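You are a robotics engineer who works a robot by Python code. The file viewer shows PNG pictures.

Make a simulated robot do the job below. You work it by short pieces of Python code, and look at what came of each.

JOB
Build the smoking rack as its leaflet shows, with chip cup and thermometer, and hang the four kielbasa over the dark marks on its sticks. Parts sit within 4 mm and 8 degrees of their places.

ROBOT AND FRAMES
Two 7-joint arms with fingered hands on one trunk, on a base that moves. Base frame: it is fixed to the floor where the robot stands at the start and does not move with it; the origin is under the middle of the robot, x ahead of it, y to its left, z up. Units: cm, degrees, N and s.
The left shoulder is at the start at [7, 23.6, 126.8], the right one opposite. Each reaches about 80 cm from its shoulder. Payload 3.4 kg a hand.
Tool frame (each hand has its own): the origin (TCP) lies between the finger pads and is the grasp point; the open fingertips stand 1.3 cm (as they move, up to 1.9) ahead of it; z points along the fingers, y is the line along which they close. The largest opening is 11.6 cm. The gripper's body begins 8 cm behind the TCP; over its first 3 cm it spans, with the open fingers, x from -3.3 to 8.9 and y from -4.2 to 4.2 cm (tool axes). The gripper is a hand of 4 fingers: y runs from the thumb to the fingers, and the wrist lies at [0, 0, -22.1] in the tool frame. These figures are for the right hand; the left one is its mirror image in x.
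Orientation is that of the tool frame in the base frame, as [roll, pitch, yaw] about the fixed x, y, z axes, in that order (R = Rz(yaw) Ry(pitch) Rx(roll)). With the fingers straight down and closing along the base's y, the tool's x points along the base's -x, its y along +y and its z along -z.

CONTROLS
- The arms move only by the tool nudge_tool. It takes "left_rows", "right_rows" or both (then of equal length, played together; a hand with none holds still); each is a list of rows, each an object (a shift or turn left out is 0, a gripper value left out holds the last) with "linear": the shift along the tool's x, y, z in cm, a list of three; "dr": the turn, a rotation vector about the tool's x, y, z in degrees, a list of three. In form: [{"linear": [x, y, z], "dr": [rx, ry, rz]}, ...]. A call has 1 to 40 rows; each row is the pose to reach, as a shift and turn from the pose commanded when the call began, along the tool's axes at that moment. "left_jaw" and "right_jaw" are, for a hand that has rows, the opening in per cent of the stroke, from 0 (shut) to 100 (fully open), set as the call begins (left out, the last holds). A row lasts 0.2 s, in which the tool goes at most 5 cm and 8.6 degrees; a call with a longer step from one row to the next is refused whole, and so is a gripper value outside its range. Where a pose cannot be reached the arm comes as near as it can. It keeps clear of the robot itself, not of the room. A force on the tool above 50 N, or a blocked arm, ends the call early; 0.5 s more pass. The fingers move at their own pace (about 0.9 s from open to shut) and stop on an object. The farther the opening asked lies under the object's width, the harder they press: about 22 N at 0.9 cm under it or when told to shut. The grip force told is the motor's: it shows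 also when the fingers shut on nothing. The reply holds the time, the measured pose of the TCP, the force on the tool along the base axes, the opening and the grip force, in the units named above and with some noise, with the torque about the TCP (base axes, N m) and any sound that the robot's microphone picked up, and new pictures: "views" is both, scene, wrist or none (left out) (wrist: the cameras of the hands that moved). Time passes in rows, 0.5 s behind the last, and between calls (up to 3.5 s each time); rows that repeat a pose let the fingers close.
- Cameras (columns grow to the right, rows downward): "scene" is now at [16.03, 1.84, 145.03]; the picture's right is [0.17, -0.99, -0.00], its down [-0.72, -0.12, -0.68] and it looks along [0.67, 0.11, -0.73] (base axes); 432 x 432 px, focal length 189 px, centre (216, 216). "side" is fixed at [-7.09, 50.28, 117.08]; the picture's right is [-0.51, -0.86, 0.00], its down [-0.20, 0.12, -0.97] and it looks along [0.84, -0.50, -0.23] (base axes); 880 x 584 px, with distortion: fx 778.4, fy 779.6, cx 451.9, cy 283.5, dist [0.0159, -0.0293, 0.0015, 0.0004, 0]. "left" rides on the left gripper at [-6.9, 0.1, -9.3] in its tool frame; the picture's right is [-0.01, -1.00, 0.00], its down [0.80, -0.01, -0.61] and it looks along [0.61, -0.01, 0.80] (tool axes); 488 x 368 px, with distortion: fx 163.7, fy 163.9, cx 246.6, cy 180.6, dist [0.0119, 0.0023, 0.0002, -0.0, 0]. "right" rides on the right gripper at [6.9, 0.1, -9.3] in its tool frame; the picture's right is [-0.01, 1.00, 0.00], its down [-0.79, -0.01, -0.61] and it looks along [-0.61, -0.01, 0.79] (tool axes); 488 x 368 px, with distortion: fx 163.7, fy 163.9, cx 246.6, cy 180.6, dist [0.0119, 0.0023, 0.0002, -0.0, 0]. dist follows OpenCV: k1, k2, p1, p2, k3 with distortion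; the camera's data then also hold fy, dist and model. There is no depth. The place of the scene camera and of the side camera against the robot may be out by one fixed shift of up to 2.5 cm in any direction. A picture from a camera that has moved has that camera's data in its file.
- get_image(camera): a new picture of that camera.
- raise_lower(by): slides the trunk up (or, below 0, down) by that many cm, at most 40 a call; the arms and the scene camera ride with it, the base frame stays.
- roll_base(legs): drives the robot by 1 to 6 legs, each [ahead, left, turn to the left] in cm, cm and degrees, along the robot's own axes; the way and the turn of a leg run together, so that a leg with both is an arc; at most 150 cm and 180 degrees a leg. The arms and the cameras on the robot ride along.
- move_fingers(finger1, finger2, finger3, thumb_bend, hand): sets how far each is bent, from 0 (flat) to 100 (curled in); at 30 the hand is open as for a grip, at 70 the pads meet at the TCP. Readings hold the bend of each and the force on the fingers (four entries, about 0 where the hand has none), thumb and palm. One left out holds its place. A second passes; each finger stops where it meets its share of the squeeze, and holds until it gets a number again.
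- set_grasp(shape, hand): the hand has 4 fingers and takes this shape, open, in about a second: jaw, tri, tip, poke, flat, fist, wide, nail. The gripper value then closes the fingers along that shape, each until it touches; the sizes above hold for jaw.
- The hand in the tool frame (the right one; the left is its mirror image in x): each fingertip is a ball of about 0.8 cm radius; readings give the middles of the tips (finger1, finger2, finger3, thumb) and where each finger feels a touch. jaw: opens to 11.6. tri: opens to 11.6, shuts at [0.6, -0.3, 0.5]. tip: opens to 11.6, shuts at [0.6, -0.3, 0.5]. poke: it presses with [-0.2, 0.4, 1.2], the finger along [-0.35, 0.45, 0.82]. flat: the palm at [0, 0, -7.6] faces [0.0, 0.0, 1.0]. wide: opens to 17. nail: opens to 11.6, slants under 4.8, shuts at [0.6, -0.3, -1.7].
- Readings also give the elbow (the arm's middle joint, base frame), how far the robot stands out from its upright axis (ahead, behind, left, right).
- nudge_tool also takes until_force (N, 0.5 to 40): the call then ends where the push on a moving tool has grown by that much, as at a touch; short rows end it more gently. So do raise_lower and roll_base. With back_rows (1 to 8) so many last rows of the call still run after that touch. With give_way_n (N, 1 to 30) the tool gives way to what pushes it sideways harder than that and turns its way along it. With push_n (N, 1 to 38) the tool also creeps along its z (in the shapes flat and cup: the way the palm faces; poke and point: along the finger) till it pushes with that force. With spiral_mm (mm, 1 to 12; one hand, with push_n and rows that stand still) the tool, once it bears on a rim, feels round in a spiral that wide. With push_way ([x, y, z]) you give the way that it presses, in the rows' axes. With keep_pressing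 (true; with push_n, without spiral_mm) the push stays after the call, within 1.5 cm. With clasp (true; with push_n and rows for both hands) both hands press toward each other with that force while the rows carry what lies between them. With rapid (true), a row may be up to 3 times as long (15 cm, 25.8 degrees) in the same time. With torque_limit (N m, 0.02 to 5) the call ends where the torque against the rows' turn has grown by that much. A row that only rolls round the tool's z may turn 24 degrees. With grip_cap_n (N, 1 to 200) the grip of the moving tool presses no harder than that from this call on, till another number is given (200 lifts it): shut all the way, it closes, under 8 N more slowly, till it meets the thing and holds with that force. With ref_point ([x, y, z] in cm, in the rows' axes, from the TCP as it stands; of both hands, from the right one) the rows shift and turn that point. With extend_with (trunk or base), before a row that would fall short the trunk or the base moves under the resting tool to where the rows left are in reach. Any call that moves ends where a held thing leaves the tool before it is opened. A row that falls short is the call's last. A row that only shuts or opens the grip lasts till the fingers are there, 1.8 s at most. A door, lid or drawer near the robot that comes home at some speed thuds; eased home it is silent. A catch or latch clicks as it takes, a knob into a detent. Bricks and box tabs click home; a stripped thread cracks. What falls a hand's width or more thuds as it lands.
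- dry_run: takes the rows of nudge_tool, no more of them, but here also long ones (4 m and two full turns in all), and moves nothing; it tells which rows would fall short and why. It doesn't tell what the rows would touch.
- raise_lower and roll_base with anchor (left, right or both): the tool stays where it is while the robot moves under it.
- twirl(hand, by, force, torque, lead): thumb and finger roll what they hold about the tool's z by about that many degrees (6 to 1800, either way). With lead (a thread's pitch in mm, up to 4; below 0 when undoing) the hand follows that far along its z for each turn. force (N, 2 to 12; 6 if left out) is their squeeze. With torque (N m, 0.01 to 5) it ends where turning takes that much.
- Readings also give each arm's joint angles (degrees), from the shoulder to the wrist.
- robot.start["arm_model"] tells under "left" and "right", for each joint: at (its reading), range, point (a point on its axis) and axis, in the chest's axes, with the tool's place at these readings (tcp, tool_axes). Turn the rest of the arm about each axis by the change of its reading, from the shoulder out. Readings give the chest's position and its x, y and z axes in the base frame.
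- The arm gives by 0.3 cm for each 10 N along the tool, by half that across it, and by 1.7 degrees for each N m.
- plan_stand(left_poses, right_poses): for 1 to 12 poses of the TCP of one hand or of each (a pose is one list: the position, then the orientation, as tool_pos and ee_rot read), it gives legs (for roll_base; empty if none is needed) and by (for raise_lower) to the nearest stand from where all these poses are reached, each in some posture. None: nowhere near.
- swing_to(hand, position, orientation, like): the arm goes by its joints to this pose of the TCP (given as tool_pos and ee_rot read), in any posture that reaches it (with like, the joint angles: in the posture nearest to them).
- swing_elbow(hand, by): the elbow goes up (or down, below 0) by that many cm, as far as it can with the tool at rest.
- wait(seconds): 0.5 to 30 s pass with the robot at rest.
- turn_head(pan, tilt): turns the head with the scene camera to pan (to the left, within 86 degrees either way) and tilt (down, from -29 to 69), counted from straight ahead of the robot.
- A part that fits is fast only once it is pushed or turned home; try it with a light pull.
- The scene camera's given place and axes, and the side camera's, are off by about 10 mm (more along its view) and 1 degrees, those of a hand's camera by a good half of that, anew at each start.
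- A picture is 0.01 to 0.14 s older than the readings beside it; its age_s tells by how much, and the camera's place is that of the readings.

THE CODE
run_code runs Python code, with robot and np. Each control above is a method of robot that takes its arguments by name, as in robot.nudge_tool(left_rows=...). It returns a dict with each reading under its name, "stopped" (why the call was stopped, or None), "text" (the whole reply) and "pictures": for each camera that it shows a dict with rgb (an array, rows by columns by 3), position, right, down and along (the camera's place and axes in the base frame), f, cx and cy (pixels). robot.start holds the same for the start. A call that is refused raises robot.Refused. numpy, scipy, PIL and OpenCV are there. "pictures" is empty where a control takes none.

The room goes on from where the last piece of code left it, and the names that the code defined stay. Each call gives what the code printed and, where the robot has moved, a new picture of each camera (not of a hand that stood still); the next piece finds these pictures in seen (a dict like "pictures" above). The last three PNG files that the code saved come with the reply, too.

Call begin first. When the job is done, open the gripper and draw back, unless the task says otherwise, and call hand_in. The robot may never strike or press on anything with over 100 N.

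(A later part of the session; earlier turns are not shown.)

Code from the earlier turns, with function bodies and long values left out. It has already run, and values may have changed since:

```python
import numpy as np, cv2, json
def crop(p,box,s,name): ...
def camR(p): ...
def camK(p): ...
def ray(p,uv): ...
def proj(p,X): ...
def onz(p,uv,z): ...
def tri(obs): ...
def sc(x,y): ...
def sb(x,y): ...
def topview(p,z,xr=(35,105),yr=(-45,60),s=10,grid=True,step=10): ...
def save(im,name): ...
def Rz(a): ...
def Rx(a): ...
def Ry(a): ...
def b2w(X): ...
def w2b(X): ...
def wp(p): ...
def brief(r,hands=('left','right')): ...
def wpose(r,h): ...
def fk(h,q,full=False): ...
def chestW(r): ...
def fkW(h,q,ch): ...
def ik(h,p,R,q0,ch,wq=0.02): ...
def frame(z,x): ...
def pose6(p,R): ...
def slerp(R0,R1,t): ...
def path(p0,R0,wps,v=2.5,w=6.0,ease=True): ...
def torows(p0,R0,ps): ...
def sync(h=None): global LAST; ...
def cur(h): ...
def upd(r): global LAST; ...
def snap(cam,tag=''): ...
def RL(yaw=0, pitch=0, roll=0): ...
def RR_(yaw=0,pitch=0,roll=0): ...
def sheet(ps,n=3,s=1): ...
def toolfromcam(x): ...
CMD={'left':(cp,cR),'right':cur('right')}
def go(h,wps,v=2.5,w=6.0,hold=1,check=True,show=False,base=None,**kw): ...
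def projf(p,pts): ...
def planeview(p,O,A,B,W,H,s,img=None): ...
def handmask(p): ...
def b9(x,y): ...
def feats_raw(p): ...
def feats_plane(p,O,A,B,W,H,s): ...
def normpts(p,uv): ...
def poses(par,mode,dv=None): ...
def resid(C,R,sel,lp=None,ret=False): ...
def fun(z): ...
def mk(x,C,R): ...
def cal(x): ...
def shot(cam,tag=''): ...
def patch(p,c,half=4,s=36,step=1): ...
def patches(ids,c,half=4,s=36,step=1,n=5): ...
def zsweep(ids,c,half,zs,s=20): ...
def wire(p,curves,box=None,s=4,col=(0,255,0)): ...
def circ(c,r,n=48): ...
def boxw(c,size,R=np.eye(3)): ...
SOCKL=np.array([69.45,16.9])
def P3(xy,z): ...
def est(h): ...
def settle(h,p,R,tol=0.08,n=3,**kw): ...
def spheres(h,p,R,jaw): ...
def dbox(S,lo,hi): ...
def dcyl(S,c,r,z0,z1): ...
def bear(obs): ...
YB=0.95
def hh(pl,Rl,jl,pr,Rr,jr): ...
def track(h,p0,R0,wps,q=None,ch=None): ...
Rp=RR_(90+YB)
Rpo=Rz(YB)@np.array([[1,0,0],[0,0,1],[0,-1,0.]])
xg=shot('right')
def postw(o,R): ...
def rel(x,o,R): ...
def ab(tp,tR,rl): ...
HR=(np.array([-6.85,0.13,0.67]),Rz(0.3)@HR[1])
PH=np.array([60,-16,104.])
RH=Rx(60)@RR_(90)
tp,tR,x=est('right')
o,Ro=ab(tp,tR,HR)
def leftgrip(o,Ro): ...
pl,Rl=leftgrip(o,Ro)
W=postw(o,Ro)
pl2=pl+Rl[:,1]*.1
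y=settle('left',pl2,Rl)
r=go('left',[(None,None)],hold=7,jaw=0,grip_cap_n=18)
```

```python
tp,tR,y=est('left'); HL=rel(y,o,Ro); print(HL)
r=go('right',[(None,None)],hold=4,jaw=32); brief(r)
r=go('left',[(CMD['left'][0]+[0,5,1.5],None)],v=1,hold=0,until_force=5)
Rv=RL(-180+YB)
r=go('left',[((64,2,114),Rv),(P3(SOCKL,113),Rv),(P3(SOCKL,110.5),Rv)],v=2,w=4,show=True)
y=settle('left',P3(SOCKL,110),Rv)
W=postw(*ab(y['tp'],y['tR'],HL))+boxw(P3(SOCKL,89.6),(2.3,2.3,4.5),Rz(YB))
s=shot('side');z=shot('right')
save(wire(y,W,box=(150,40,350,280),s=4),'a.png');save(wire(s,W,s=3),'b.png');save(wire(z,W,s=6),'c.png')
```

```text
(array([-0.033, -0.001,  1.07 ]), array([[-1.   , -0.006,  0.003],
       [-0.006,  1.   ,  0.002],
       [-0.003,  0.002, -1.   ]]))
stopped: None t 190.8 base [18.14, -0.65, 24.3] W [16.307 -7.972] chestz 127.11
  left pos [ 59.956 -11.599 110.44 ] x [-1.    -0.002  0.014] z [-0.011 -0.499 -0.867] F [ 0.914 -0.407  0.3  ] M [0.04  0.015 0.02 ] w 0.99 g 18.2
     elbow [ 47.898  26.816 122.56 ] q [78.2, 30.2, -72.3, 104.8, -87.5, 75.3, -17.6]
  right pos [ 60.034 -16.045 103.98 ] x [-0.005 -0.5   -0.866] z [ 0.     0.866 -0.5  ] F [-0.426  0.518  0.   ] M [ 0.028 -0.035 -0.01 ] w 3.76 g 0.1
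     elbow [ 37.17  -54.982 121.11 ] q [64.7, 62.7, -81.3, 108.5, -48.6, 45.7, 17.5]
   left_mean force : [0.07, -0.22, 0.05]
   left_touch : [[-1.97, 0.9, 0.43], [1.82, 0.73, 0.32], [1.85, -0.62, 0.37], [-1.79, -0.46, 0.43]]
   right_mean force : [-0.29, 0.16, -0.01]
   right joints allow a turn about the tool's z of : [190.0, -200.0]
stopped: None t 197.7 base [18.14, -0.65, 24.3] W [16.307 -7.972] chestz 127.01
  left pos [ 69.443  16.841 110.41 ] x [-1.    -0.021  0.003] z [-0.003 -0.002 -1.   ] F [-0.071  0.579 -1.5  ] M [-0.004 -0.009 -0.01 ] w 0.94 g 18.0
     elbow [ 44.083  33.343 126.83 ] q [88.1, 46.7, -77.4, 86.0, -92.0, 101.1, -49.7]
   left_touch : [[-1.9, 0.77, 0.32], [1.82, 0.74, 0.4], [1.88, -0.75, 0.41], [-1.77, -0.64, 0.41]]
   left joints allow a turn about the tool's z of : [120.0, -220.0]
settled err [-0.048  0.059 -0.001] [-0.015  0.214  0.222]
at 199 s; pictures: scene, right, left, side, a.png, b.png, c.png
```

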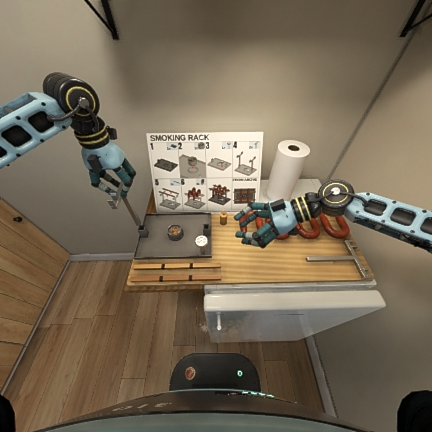

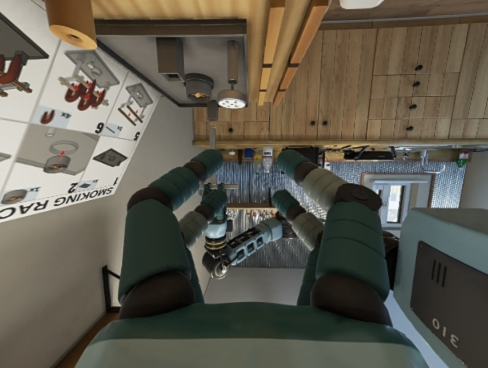

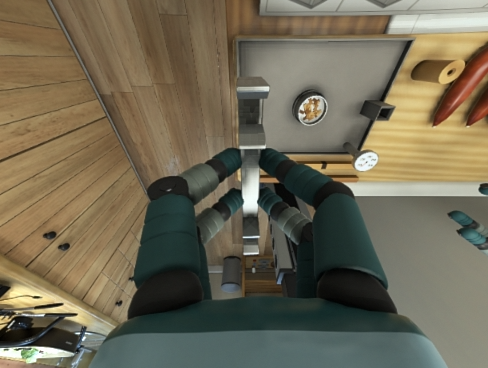

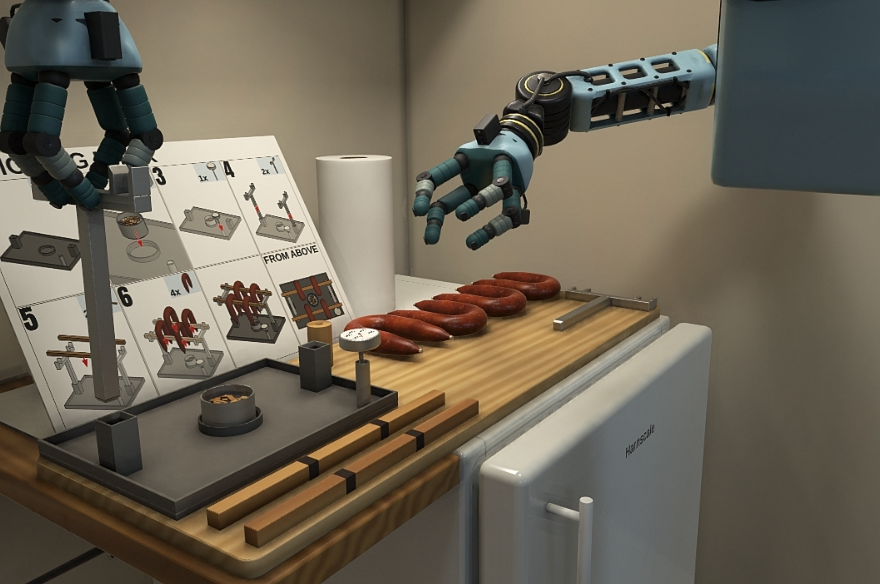

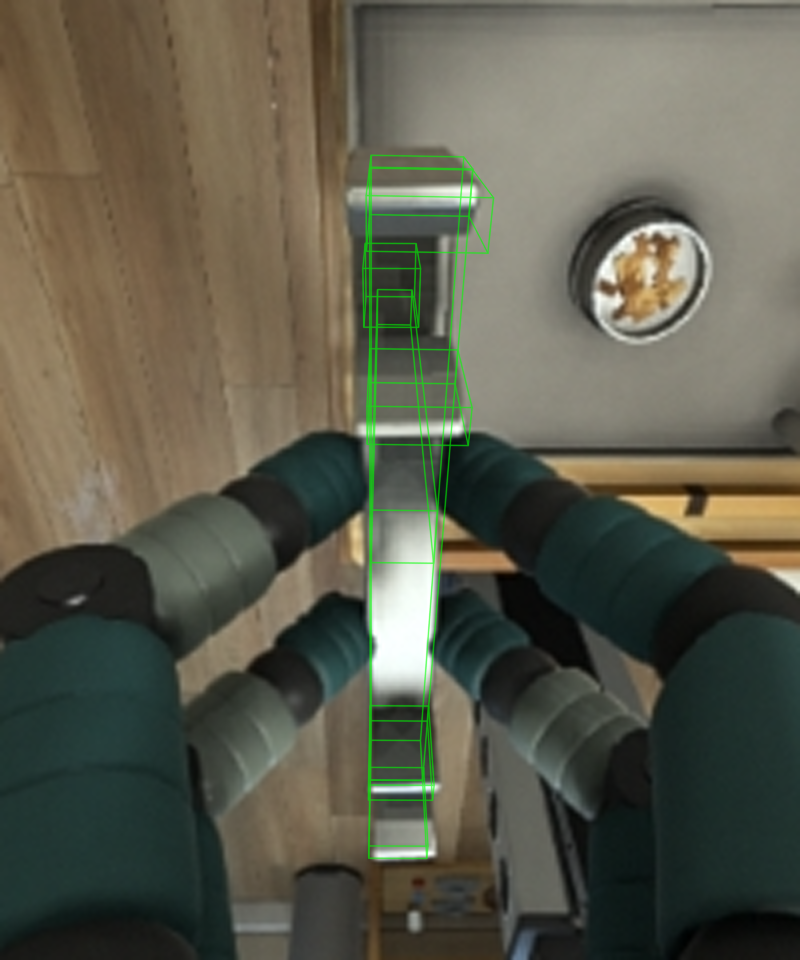

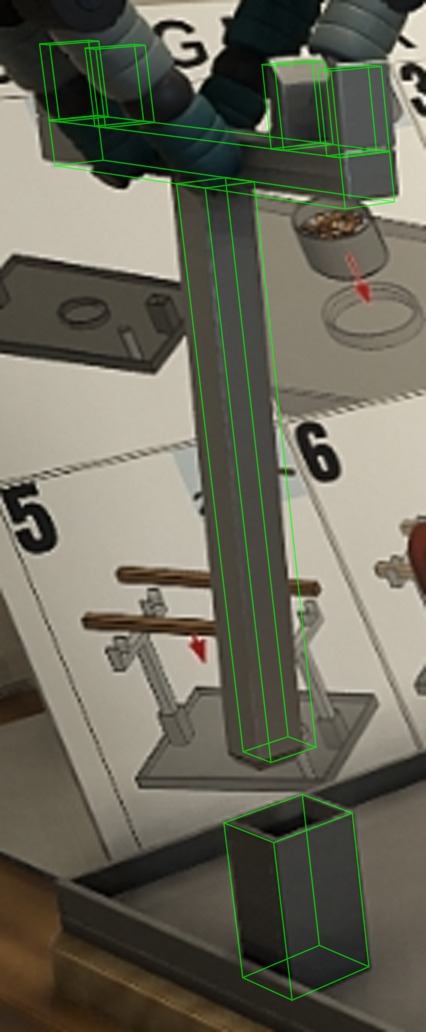

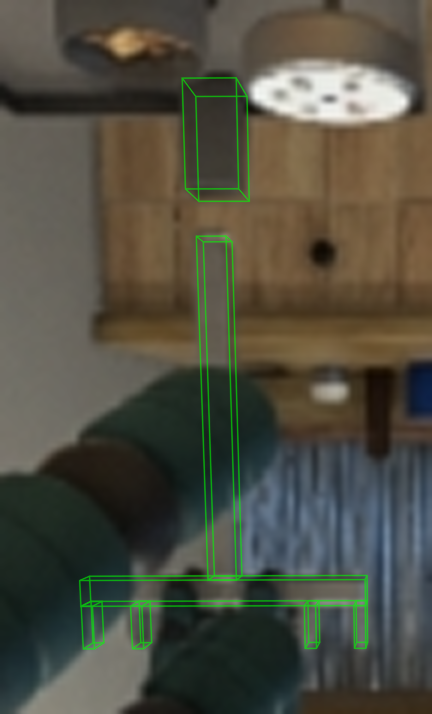

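```python
o_,R_=ab(y['tp'],y['tR'],HL); o_=o_+[0,.08,0]; R_=Rx(1.2)@R_; HL=rel(y,o_,R_)
def toolfor(o,R,rl):
    tR=R@rl[1].T; return o-tR@rl[0],tR
pt,Rt=toolfor(P3(SOCKL,108.1),Rz(YB),HL); print(pt,Rt)
go('left',[(CMD['left'][0]+(pt-y['tp']),Rt@y['tR'].T@CMD['left'][1])],v=.6)
y=settle('left',pt,Rt)
W=postw(*ab(y['tp'],y['tR'],HL))+boxw(P3(SOCKL,89.6),(2.3,2.3,4.5),Rz(YB))
s=shot('side');z=shot('right')
save(wire(s,W,box=(80,350,160,480),s=7),'b.png');save(wire(z,W,s=8),'c.png')
```

```text
[ 69.421  16.84  109.171] [[-1.    -0.023 -0.003]
 [-0.023  1.    -0.019]
 [ 0.004 -0.019 -1.   ]]
settled err [-0.015  0.038  0.1  ] [-0.13   0.107 -0.208]
at 202 s; pictures: scene, left, side, b.png, c.png
```

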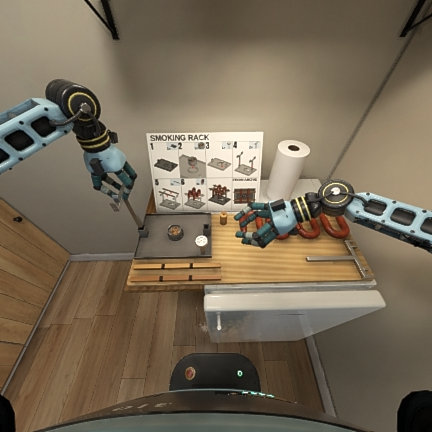

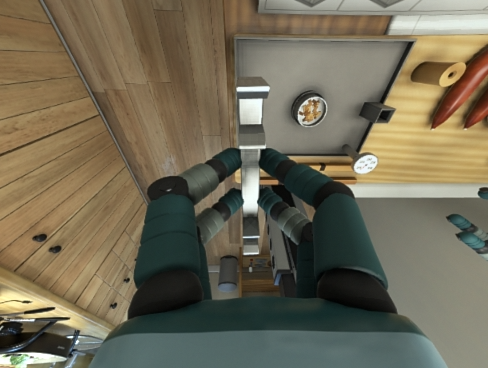

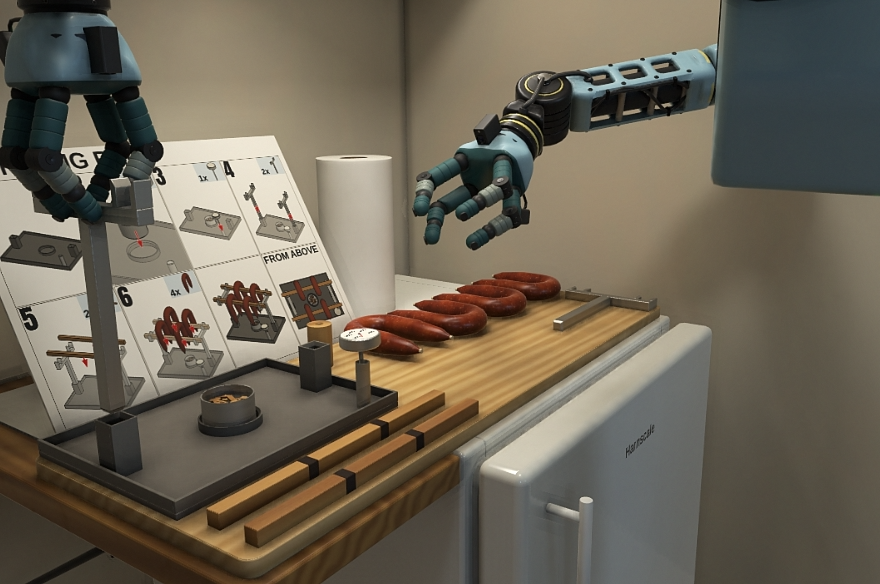

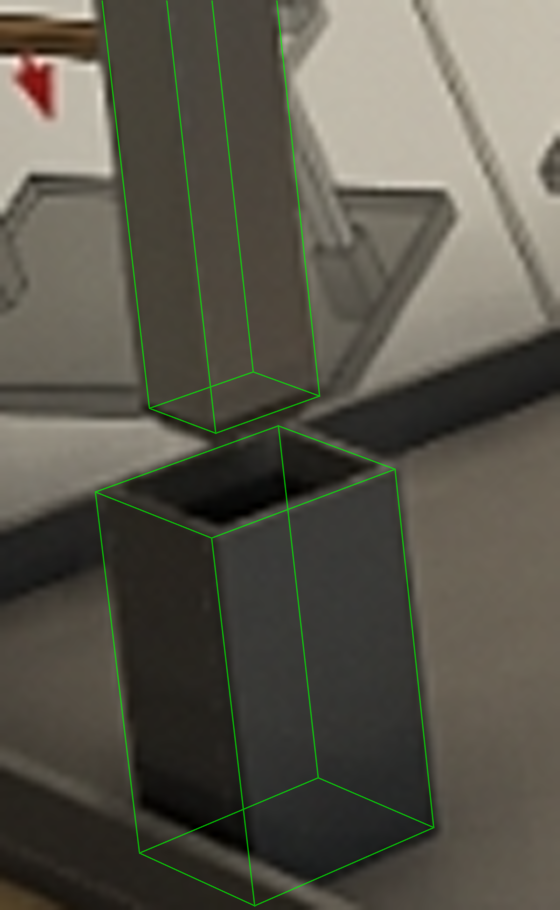

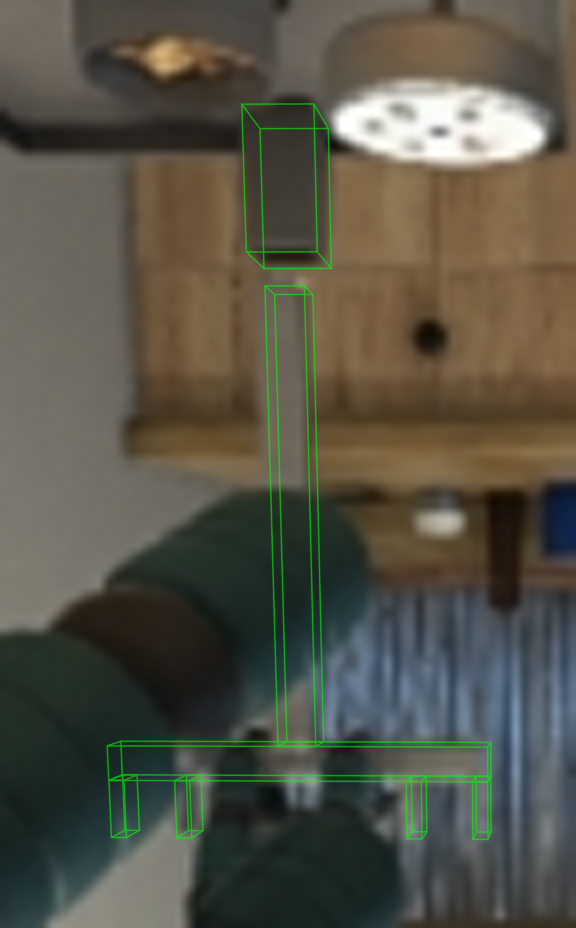

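```python
go('left',[(CMD['left'][0]+[-0.04,0.03,-.2],Ry(0.3)@Rx(0.1)@CMD['left'][1])],v=.3)
r=go('left',[(CMD['left'][0]+[0,0,-5.3],None)],v=.2,until_force=4,show=True)
y=shot('left');W=postw(*ab(y['tp'],y['tR'],HL));print(ab(y['tp'],y['tR'],HL))
save(wire(shot('side'),W,s=3),'b.png')
```

```text
stopped: stopped in row 28 (left hand): the force on the tool changed by as much as was asked; the commanded pose now lies on the row's line, as far along as the tool got t 208.6 base [18.14, -0.65, 24.3] W [16.307 -7.972] chestz 127.0
  left pos [ 69.598  16.794 103.91 ] x [-1.    -0.028  0.012] z [-0.012 -0.016 -1.   ] F [ 0.203 -0.528  0.   ] M [-0.004 -0.009  0.   ] w 0.89 g 18.1
     elbow [ 43.826  33.873 124.73 ] q [81.4, 47.6, -79.5, 86.6, -95.0, 93.4, -50.0]
   left_touch : [[-1.93, 0.8, 0.37], [1.86, 0.66, 0.46], [1.97, -0.75, 0.36], [-1.8, -0.56, 0.42]]
   left joints allow a turn about the tool's z of : [120.0, -220.0]
   stopped in row 28 (left hand) : the force on the tool changed by as much as was asked; the commanded pose now lies on the row's line, as far along as the tool got
(array([ 69.501,  16.864, 102.805]), array([[ 1.   , -0.021,  0.007],
       [ 0.021,  1.   , -0.003],
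       [-0.007,  0.003,  1.   ]]))
at 209 s; pictures: scene, left, side, b.png
```

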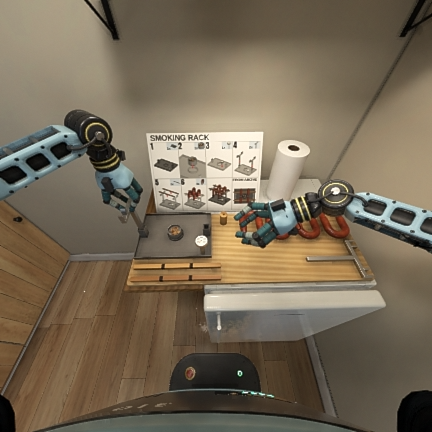

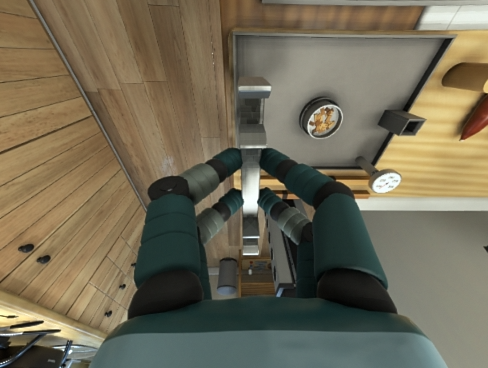

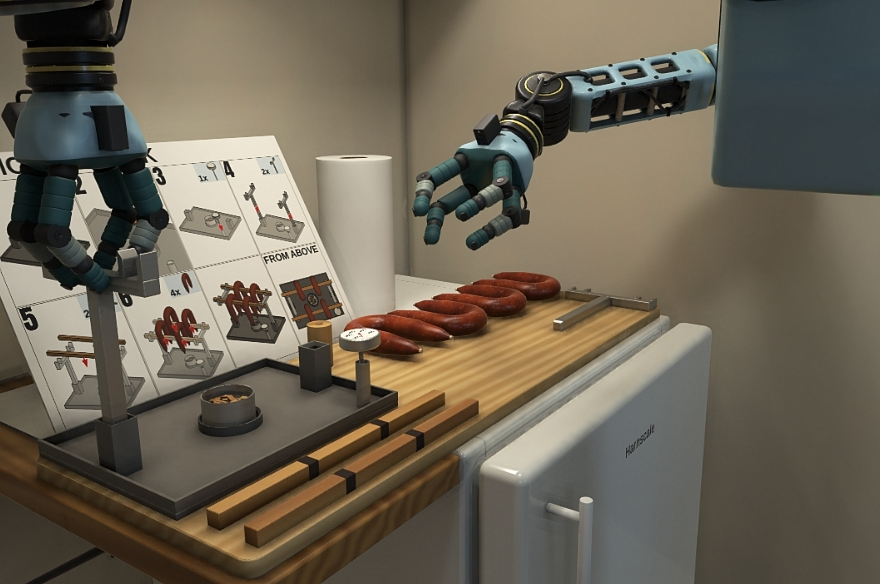

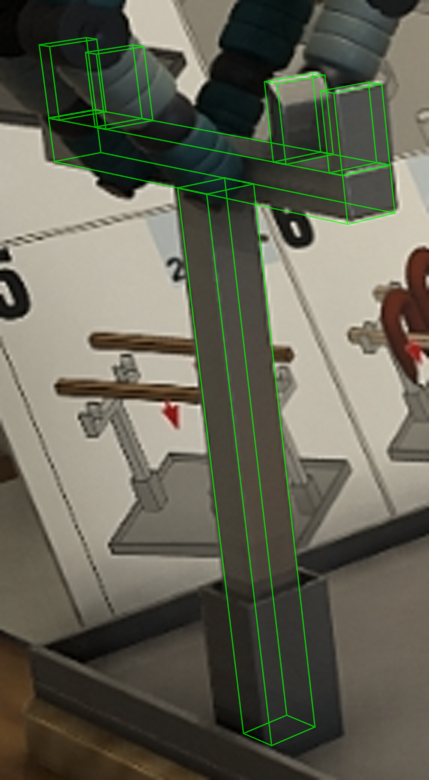

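```python
r=go('left',[(CMD['left'][0]+[0,0,-.7],None)],v=.1,until_force=9,show=True)
print(r['text'][:200])
go('left',[(None,None)],hold=4,jaw=30)
go('left',[(CMD['left'][0]+[0,0,5],None)],v=1,hold=0)
go('left',[((64,10,114),RL(-180))])
W=postw(P3(SOCKL,102.8),Rz(YB))
save(wire(shot('side'),W,s=3),'b.png');save(wire(shot('left'),W,s=5),'a.png')
```

```text
stopped: stopped in row 6 (left hand): the force on the tool changed by as much as was asked; the commanded pose now lies on the row's line, as far along as the tool got t 210.3 base [18.14, -0.65, 24.3] W [16.307 -7.972] chestz 126.99
  left pos [ 69.651  16.814 103.89 ] x [-1.    -0.028  0.012] z [-0.012 -0.016 -1.   ] F [-0.274  0.122  1.3  ] M [0.021 0.023 0.   ] w 0.93 g 18.0
     elbow [ 43.826  33.873 124.73 ] q [81.3, 47.6, -79.4, 86.5, -95.1, 93.4, -50.1]
   left_touch : [[-1.85, 0.74, 0.43], [1.84, 0.75, 0.33], [1.89, -0.76, 0.37], [-1.8, -0.58, 0.44]]
   left joints allow a turn about the tool's z of : [120.0, -220.0]
   stopped in row 6 (left hand) : the force on the tool changed by as much as was asked; the commanded pose now lies on the row's line, as far along as the tool got
time_s: 210.3
left_tool_pos: [56.79, 43.69, 103.89]
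left_ee_rot: [-179.1, -0.7, -154.4]
left_force: [-0.3, 0.0, 1.3]
left_moment: [0.01, 0.03, 0.0]
left_width: 0.93
left_grasp_force: 18.0
left_shape:
at 215 s; pictures: scene, left, side, b.png, a.png
```

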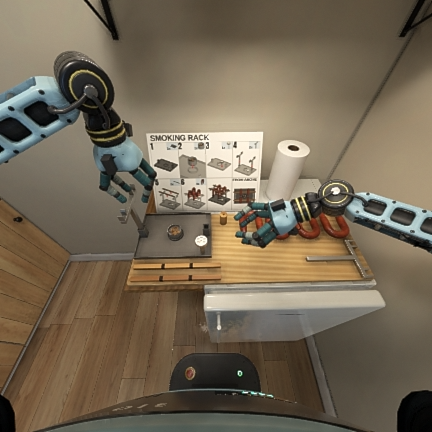

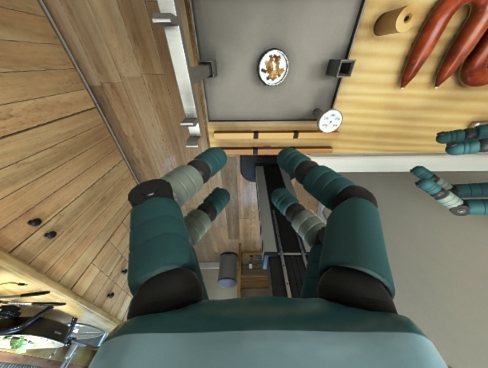

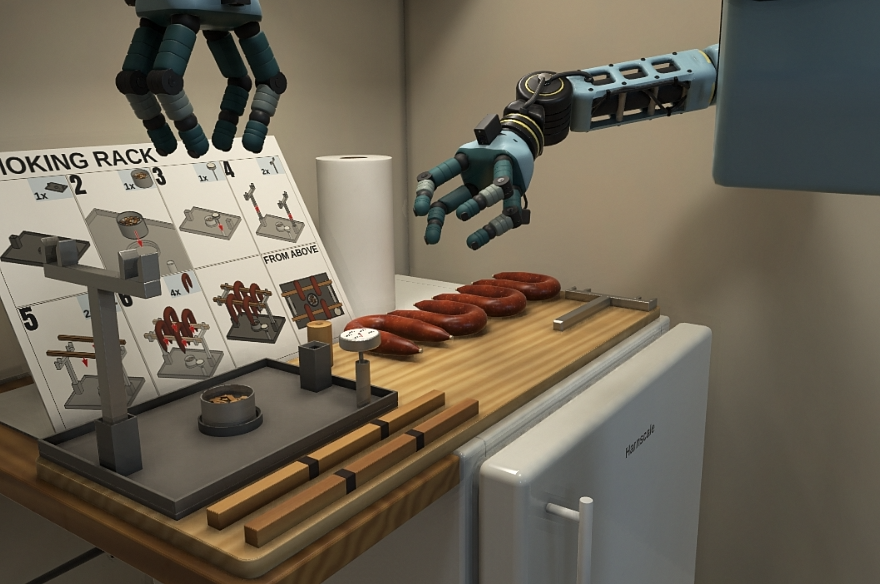

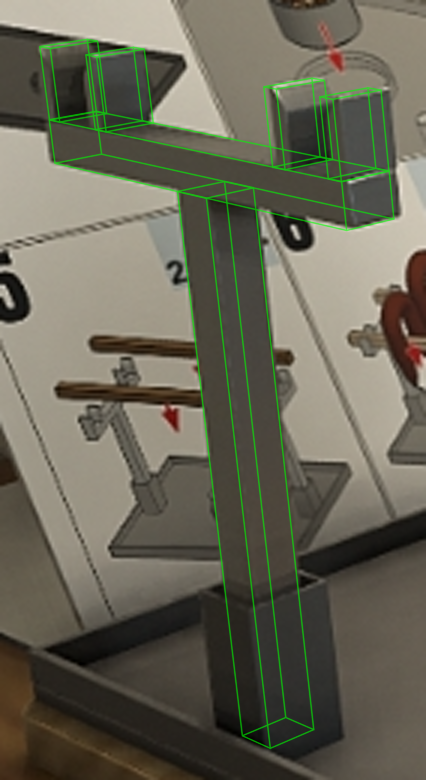

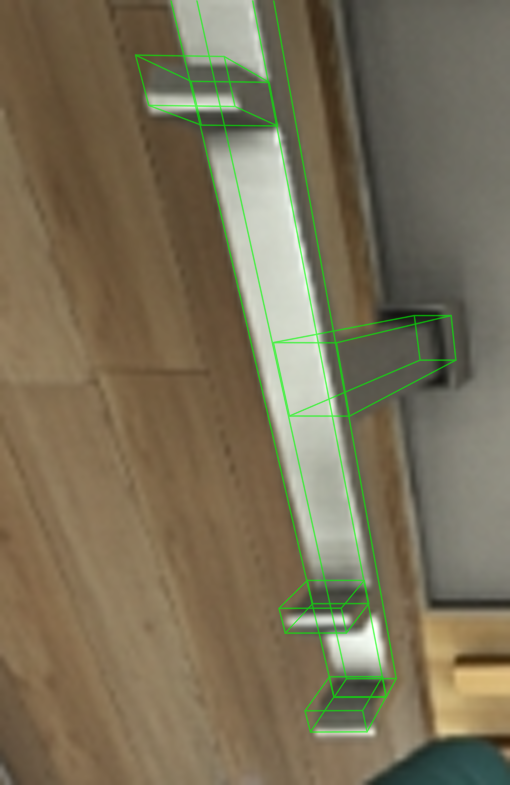

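```python
r=go('right',[((61,-24,100),RR_(90))],show=True,jaw=26)
r=go('right',[((62,-27,99),RR_(180)),((63,-30,97),RR_(270+YB))],w=7,show=True); print(r['stands out'])
G2=np.array([59.5,-47.4]); Rp=RR_(270+YB)
r=go('right',[((61,-39,94),Rp)],v=1.5,show=True); print(r['stands out'], 'outer v',-7.97-r['stands out'][3])
```

```text
stopped: None t 218.5 base [18.14, -0.65, 24.3] W [16.307 -7.972] chestz 127.7
  right pos [ 60.985 -23.989 100.04 ] x [-0.005 -1.     0.   ] z [-0.007  0.    -1.   ] F [-0.183  0.081 -0.4  ] M [-0.022 -0.001  0.02 ] w 2.99 g 0.1
     elbow [ 44.545 -49.432 126.64 ] q [88.2, 45.7, -97.6, 107.9, -93.8, 82.0, 62.7]
   right joints allow a turn about the tool's z of : [110.0, -230.0]
DRY: right hand would fall short: row 26, 27 (row 26: joint 6, 7 at its end (1 is at the shoulder); short by 0.2 cm and 40.0 degrees; another posture of the arm reaches the last pose; with extend_with the robot looks for a place from which the rows are in reach)
right fingertips at the last pose, as now bent (base frame): [[71.0, 0.8, 96.5], [72.6, -2.6, 96.5], [68.5, -4.6, 96.5], [66.9, -1.1, 96.6]]
Traceback (most recent call last):
  File "code42", line 3, in <module>
    r=go('right',[((62,-27,99),RR_(180)),((63,-30,97),RR_(270+YB))],w=7,show=True); print(r['stands out'])
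  File "code13", line 12, in go
    print('DRY:',t); raise RuntimeError('not in reach')
                     ^^^^^^^^^^^^^^^^^^^^^^^^^^^^^^^^^^
RuntimeError: not in reach
at 219 s; pictures: scene, right, side
```

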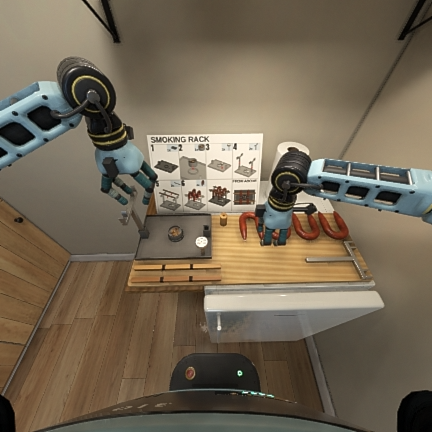

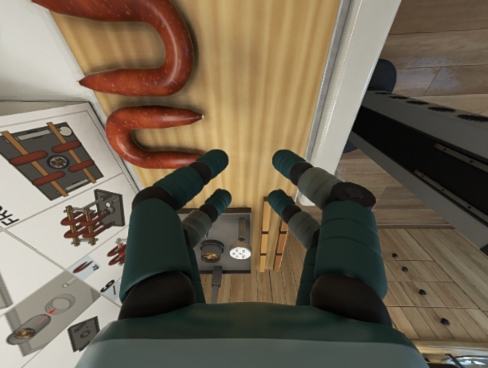

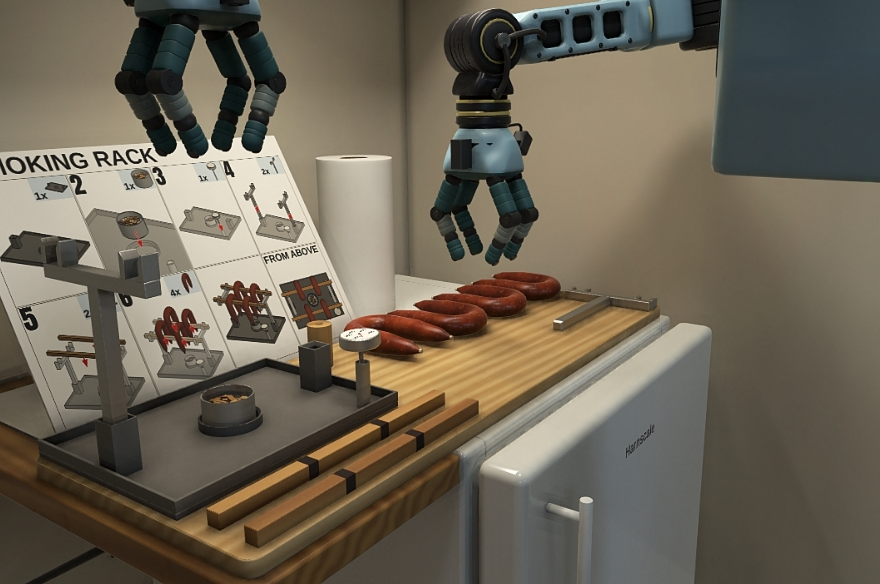

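```python
r=go('right',[((62,-27,99),RR_(180))],w=7)
r=go('right',[((63,-30,97),RR_(270+YB))],w=7,show=True); print(r['stands out'])
G2=np.array([59.5,-47.4]); Rp=RR_(270+YB)
r=go('right',[((61,-39,94),Rp)],v=1.5,show=True); print(r['stands out'], 'outer v',-7.97-r['stands out'][3])
```

```text
stopped: None t 224.9 base [18.14, -0.65, 24.3] W [16.307 -7.972] chestz 127.22
  right pos [ 63.015 -30.125  96.91 ] x [-0.017  1.    -0.002] z [-0.007 -0.002 -1.   ] F [ 0.061 -0.355  0.   ] M [-0.017 -0.014  0.02 ] w 2.99 g 0.1
     elbow [ 42.059 -51.5   126.2  ] q [89.1, 51.9, -102.8, 103.5, -93.7, 77.1, -129.0]
   right joints allow a turn about the tool's z of : [300.0, -40.0]
[56.9, 26.3, 48.1, 50.4]
stopped: None t 227.2 base [18.14, -0.65, 24.3] W [16.307 -7.972] chestz 127.22
  right pos [ 60.949 -39.068  93.93 ] x [-0.016  1.    -0.002] z [-0.007 -0.002 -1.   ] F [-0.111  0.487 -0.1  ] M [-0.008 -0.018  0.01 ] w 2.99 g 0.1
     elbow [ 36.649 -55.637 125.48 ] q [85.8, 65.9, -104.4, 105.1, -96.6, 73.1, -140.7]
   right joints allow a turn about the tool's z of : [310.0, -30.0]
[56.9, 26.3, 48.0, 54.3] outer v -62.269999999999996
at 227 s; pictures: scene, right, side
```

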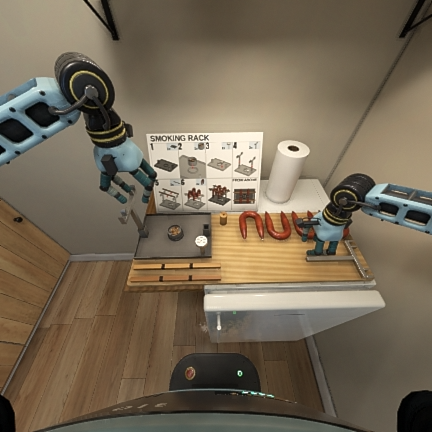

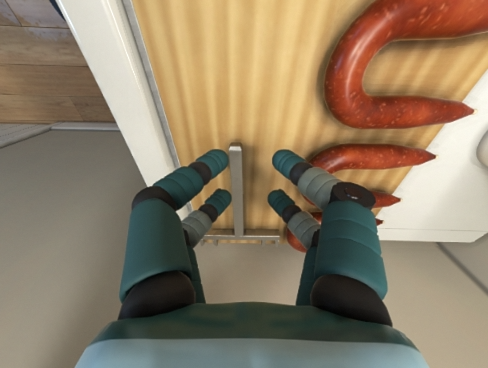

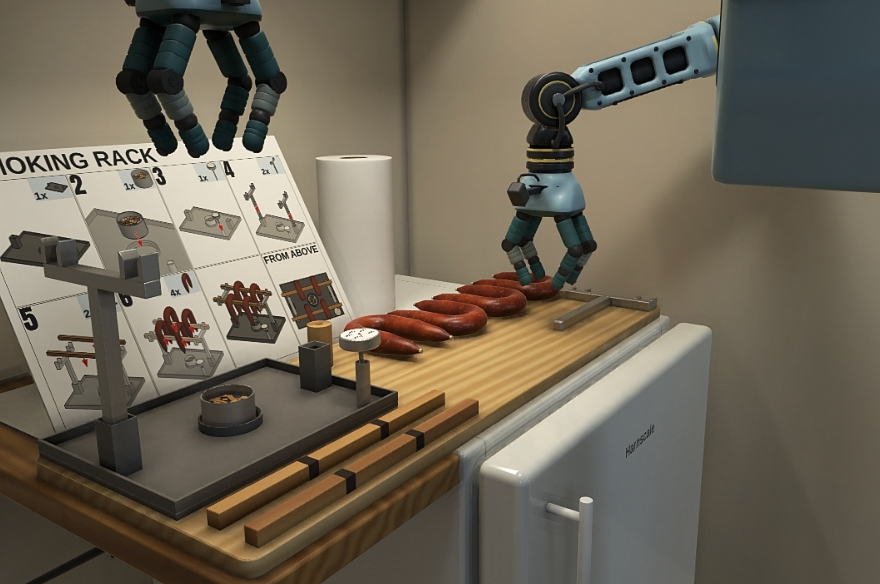

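```python
r=upd(robot.swing_elbow(hand='right',by=6)); brief(r,('right',)); print('outer v',-7.97-r['stands out'][3])
r=go('right',[(P3(G2,91.5),Rp)],v=1.2,show=True); print('outer v',-7.97-r['stands out'][3])
x=settle('right',P3(G2,90.8),Rp)
Rpo=Rz(YB)@np.array([[1,0,0],[0,0,-1],[0,1,0.]]); o2=np.array([59.62,-54.5,87.36])
save(wire(x,postw(o2,Rpo),box=(130,0,370,280),s=4),'a.png')
```

```text
stopped: None t 228.2 base [18.14, -0.65, 24.3] W [16.307 -7.972] chestz 129.52
  right pos [ 61.039 -38.988  93.92 ] x [-0.016  1.    -0.002] z [-0.007 -0.002 -1.   ] F [ 0.162 -0.619  0.   ] M [0.004 0.009 0.   ] w 2.99 g 0.1
     elbow [ 38.186 -54.963 129.44 ] q [94.5, 62.3, -119.4, 103.1, -93.8, 65.0, -140.0]
outer v -61.87
stopped: None t 230.3 base [18.14, -0.65, 24.3] W [16.307 -7.972] chestz 129.48
  right pos [ 59.462 -47.447  91.51 ] x [-0.017  1.     0.   ] z [-0.007 -0.    -1.   ] F [ 0.548 -0.244  0.3  ] M [-0.017 -0.014  0.03 ] w 2.99 g 0.1
     elbow [ 33.98  -56.911 128.4  ] q [91.5, 71.7, -120.0, 98.1, -93.8, 61.8, -153.9]
   right joints allow a turn about the tool's z of : [320.0, -10.0]
outer v -63.57
settled err [ 0.082 -0.053  0.045] [0.005 0.152 0.024]
at 232 s; pictures: scene, right, side, a.png
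```

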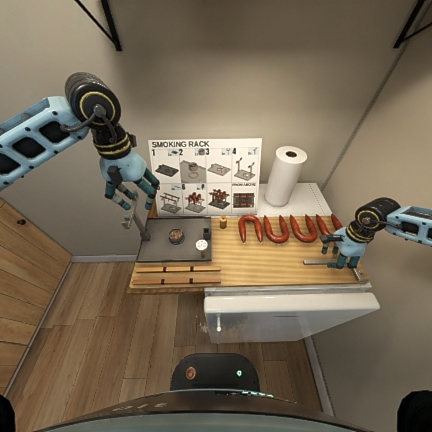

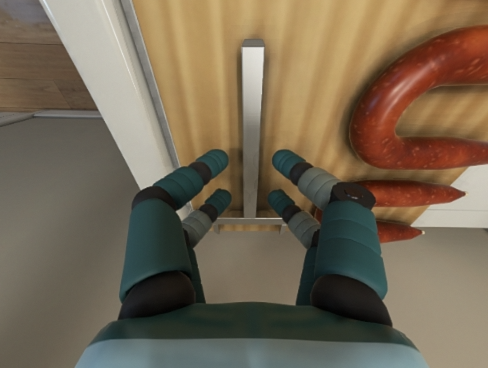

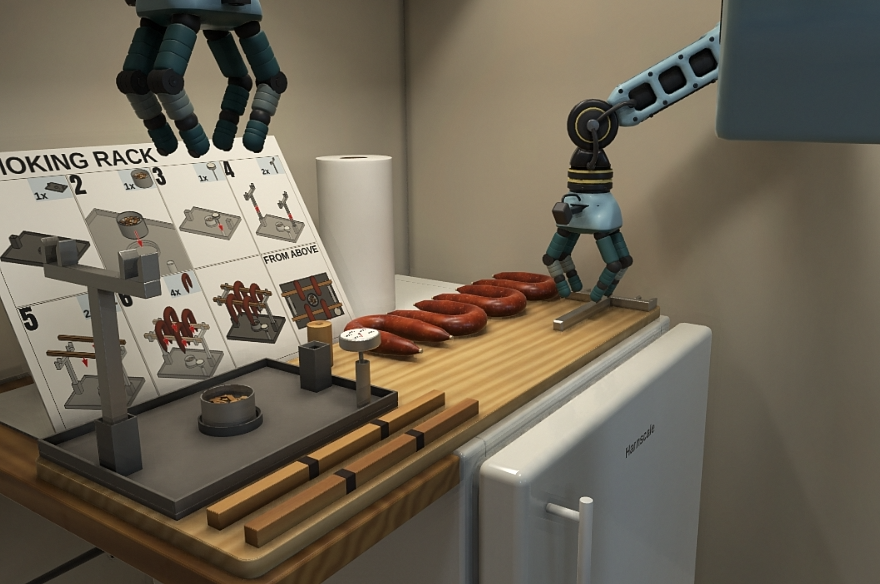

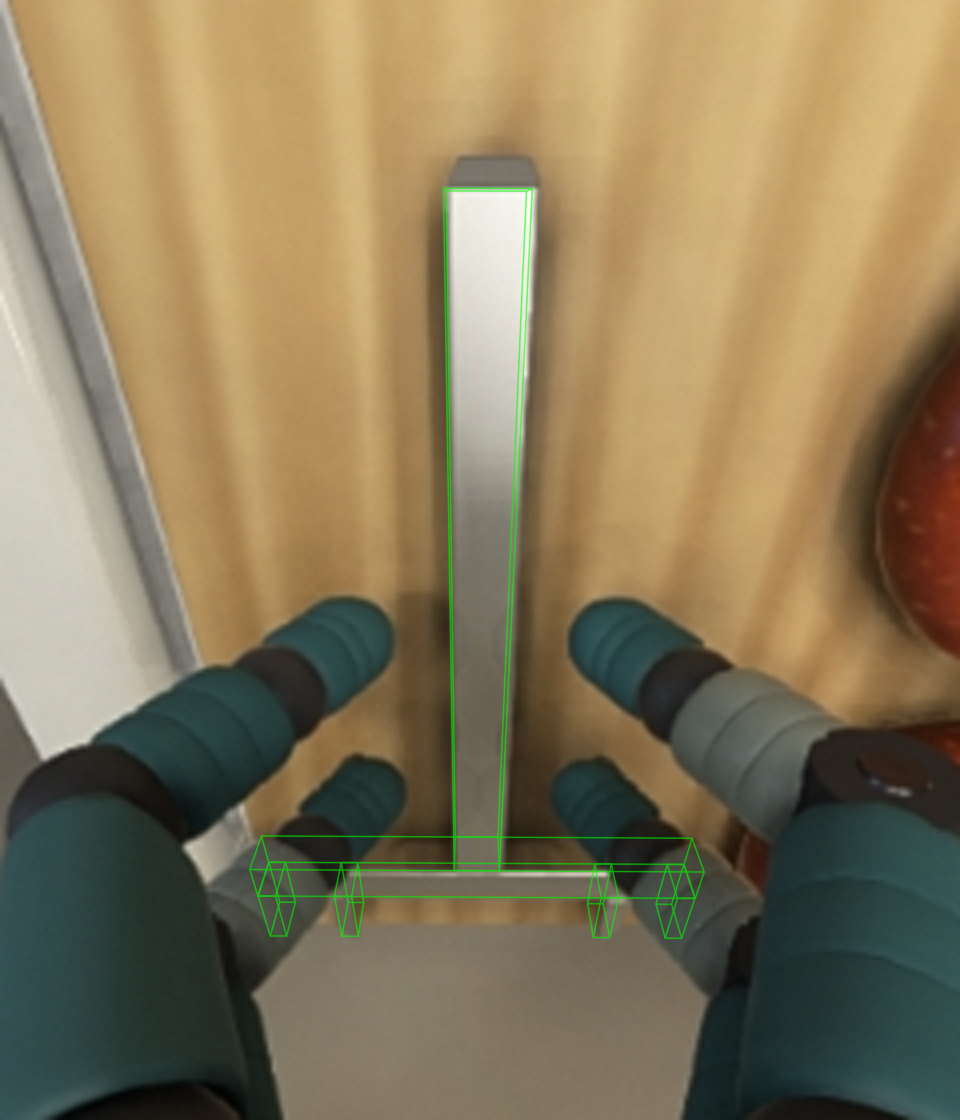

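```python
r=go('right',[(CMD['right'][0]+[0.1,0,-2.0],None)],v=.7)
r=go('right',[(CMD['right'][0]+[0,0,-1.2],None)],v=.2,until_force=2,show=True)
r=go('right',[(CMD['right'][0]+[0,0,0.03],None)],hold=7,jaw=0,grip_cap_n=16,show=True); print(r['right_finger forces'],r['right_fingertips'])
xg=shot('right')
r=go('right',[(CMD['right'][0]+[0,0,3.5],None)],v=.5,hold=3,show=True);print('outer v',-7.97-r['stands out'][3])
x=shot('right'); HR=rel(xg,o2+[.06,0,0],Rpo); print(HR, cur('left')[0]-CMD['left'][0])
save(np.hstack([wire(q,postw(*ab(q['tp'],q['tR'],HR)),box=(170,0,330,280),s=4) for q in (xg,x)]),'a.png')
```

```text
stopped: stopped in row 6 (right hand): the force on the tool changed by as much as was asked; the commanded pose now lies on the row's line, as far along as the tool got t 234.5 base [18.14, -0.65, 24.3] W [16.307 -7.972] chestz 129.48
  right pos [ 59.499 -47.464  87.96 ] x [-0.016  1.    -0.002] z [ 0.004 -0.002 -1.   ] F [-0.366 -0.822 -0.3  ] M [ 0.021  0.023 -0.04 ] w 3.04 g 0.1
     elbow [ 35.583 -56.114 127.26 ] q [86.4, 68.4, -120.6, 93.8, -94.3, 56.1, -153.9]
   right joints allow a turn about the tool's z of : [320.0, -10.0]
   stopped in row 6 (right hand) : the force on the tool changed by as much as was asked; the commanded pose now lies on the row's line, as far along as the tool got
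stopped: None t 237.2 base [18.14, -0.65, 24.3] W [16.307 -7.972] chestz 129.48
  right pos [ 59.489 -47.437  87.96 ] x [-0.016  1.    -0.002] z [ 0.004 -0.002 -1.   ] F [-0.457  0.203 -0.9  ] M [ 0.005 -0.013  0.   ] w 1.09 g 15.8
     elbow [ 35.583 -56.114 127.26 ] q [86.4, 68.4, -120.6, 93.9, -94.4, 56.1, -153.8]
   left_mean force : [0.1, -0.12, -0.03]
   right_mean force : [-0.15, -0.27, -0.19]
   right_touch : [[1.83, 0.73, 0.48], [-1.88, 0.71, 0.51], [-1.88, -0.73, 0.46], [1.94, -0.74, 0.49]]
   right joints allow a turn about the tool's z of : [320.0, -10.0]
[15.3, 14.5, 15.9, 0.1, 14.2, 0.0] [[1.92, 1.3, 0.37], [-1.94, 1.32, 0.38], [-1.89, -1.29, 0.5], [1.85, -1.21, 0.4]]
stopped: None t 239.3 base [18.14, -0.65, 24.3] W [16.307 -7.972] chestz 129.48
  right pos [ 59.499 -47.464  91.41 ] x [-0.016  1.    -0.   ] z [ 0.003  0.    -1.   ] F [-0.315  0.031 -1.1  ] M [ 0.072 -0.01   0.02 ] w 1.09 g 16.2
     elbow [ 33.992 -57.081 128.09 ] q [90.3, 72.0, -118.6, 98.0, -94.3, 61.7, -154.0]
   left_mean force : [-0.13, -0.46, -0.12]
   right_mean force : [-0.38, -0.19, -1.43]
   right_touch : [[1.96, 0.73, 0.44], [-1.92, 0.75, 0.42], [-1.89, -0.63, 0.49], [1.91, -0.66, 0.41]]
   right joints allow a turn about the tool's z of : [320.0, -10.0]
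outer v -63.57
(array([-6.998,  0.126,  0.641]), array([[ 0.001, -0.001, -1.   ],
       [ 1.   ,  0.003,  0.001],
       [ 0.003, -1.   ,  0.001]])) [-0.262 -0.098 -0.19 ]
at 239 s; pictures: scene, right, side, a.png
```

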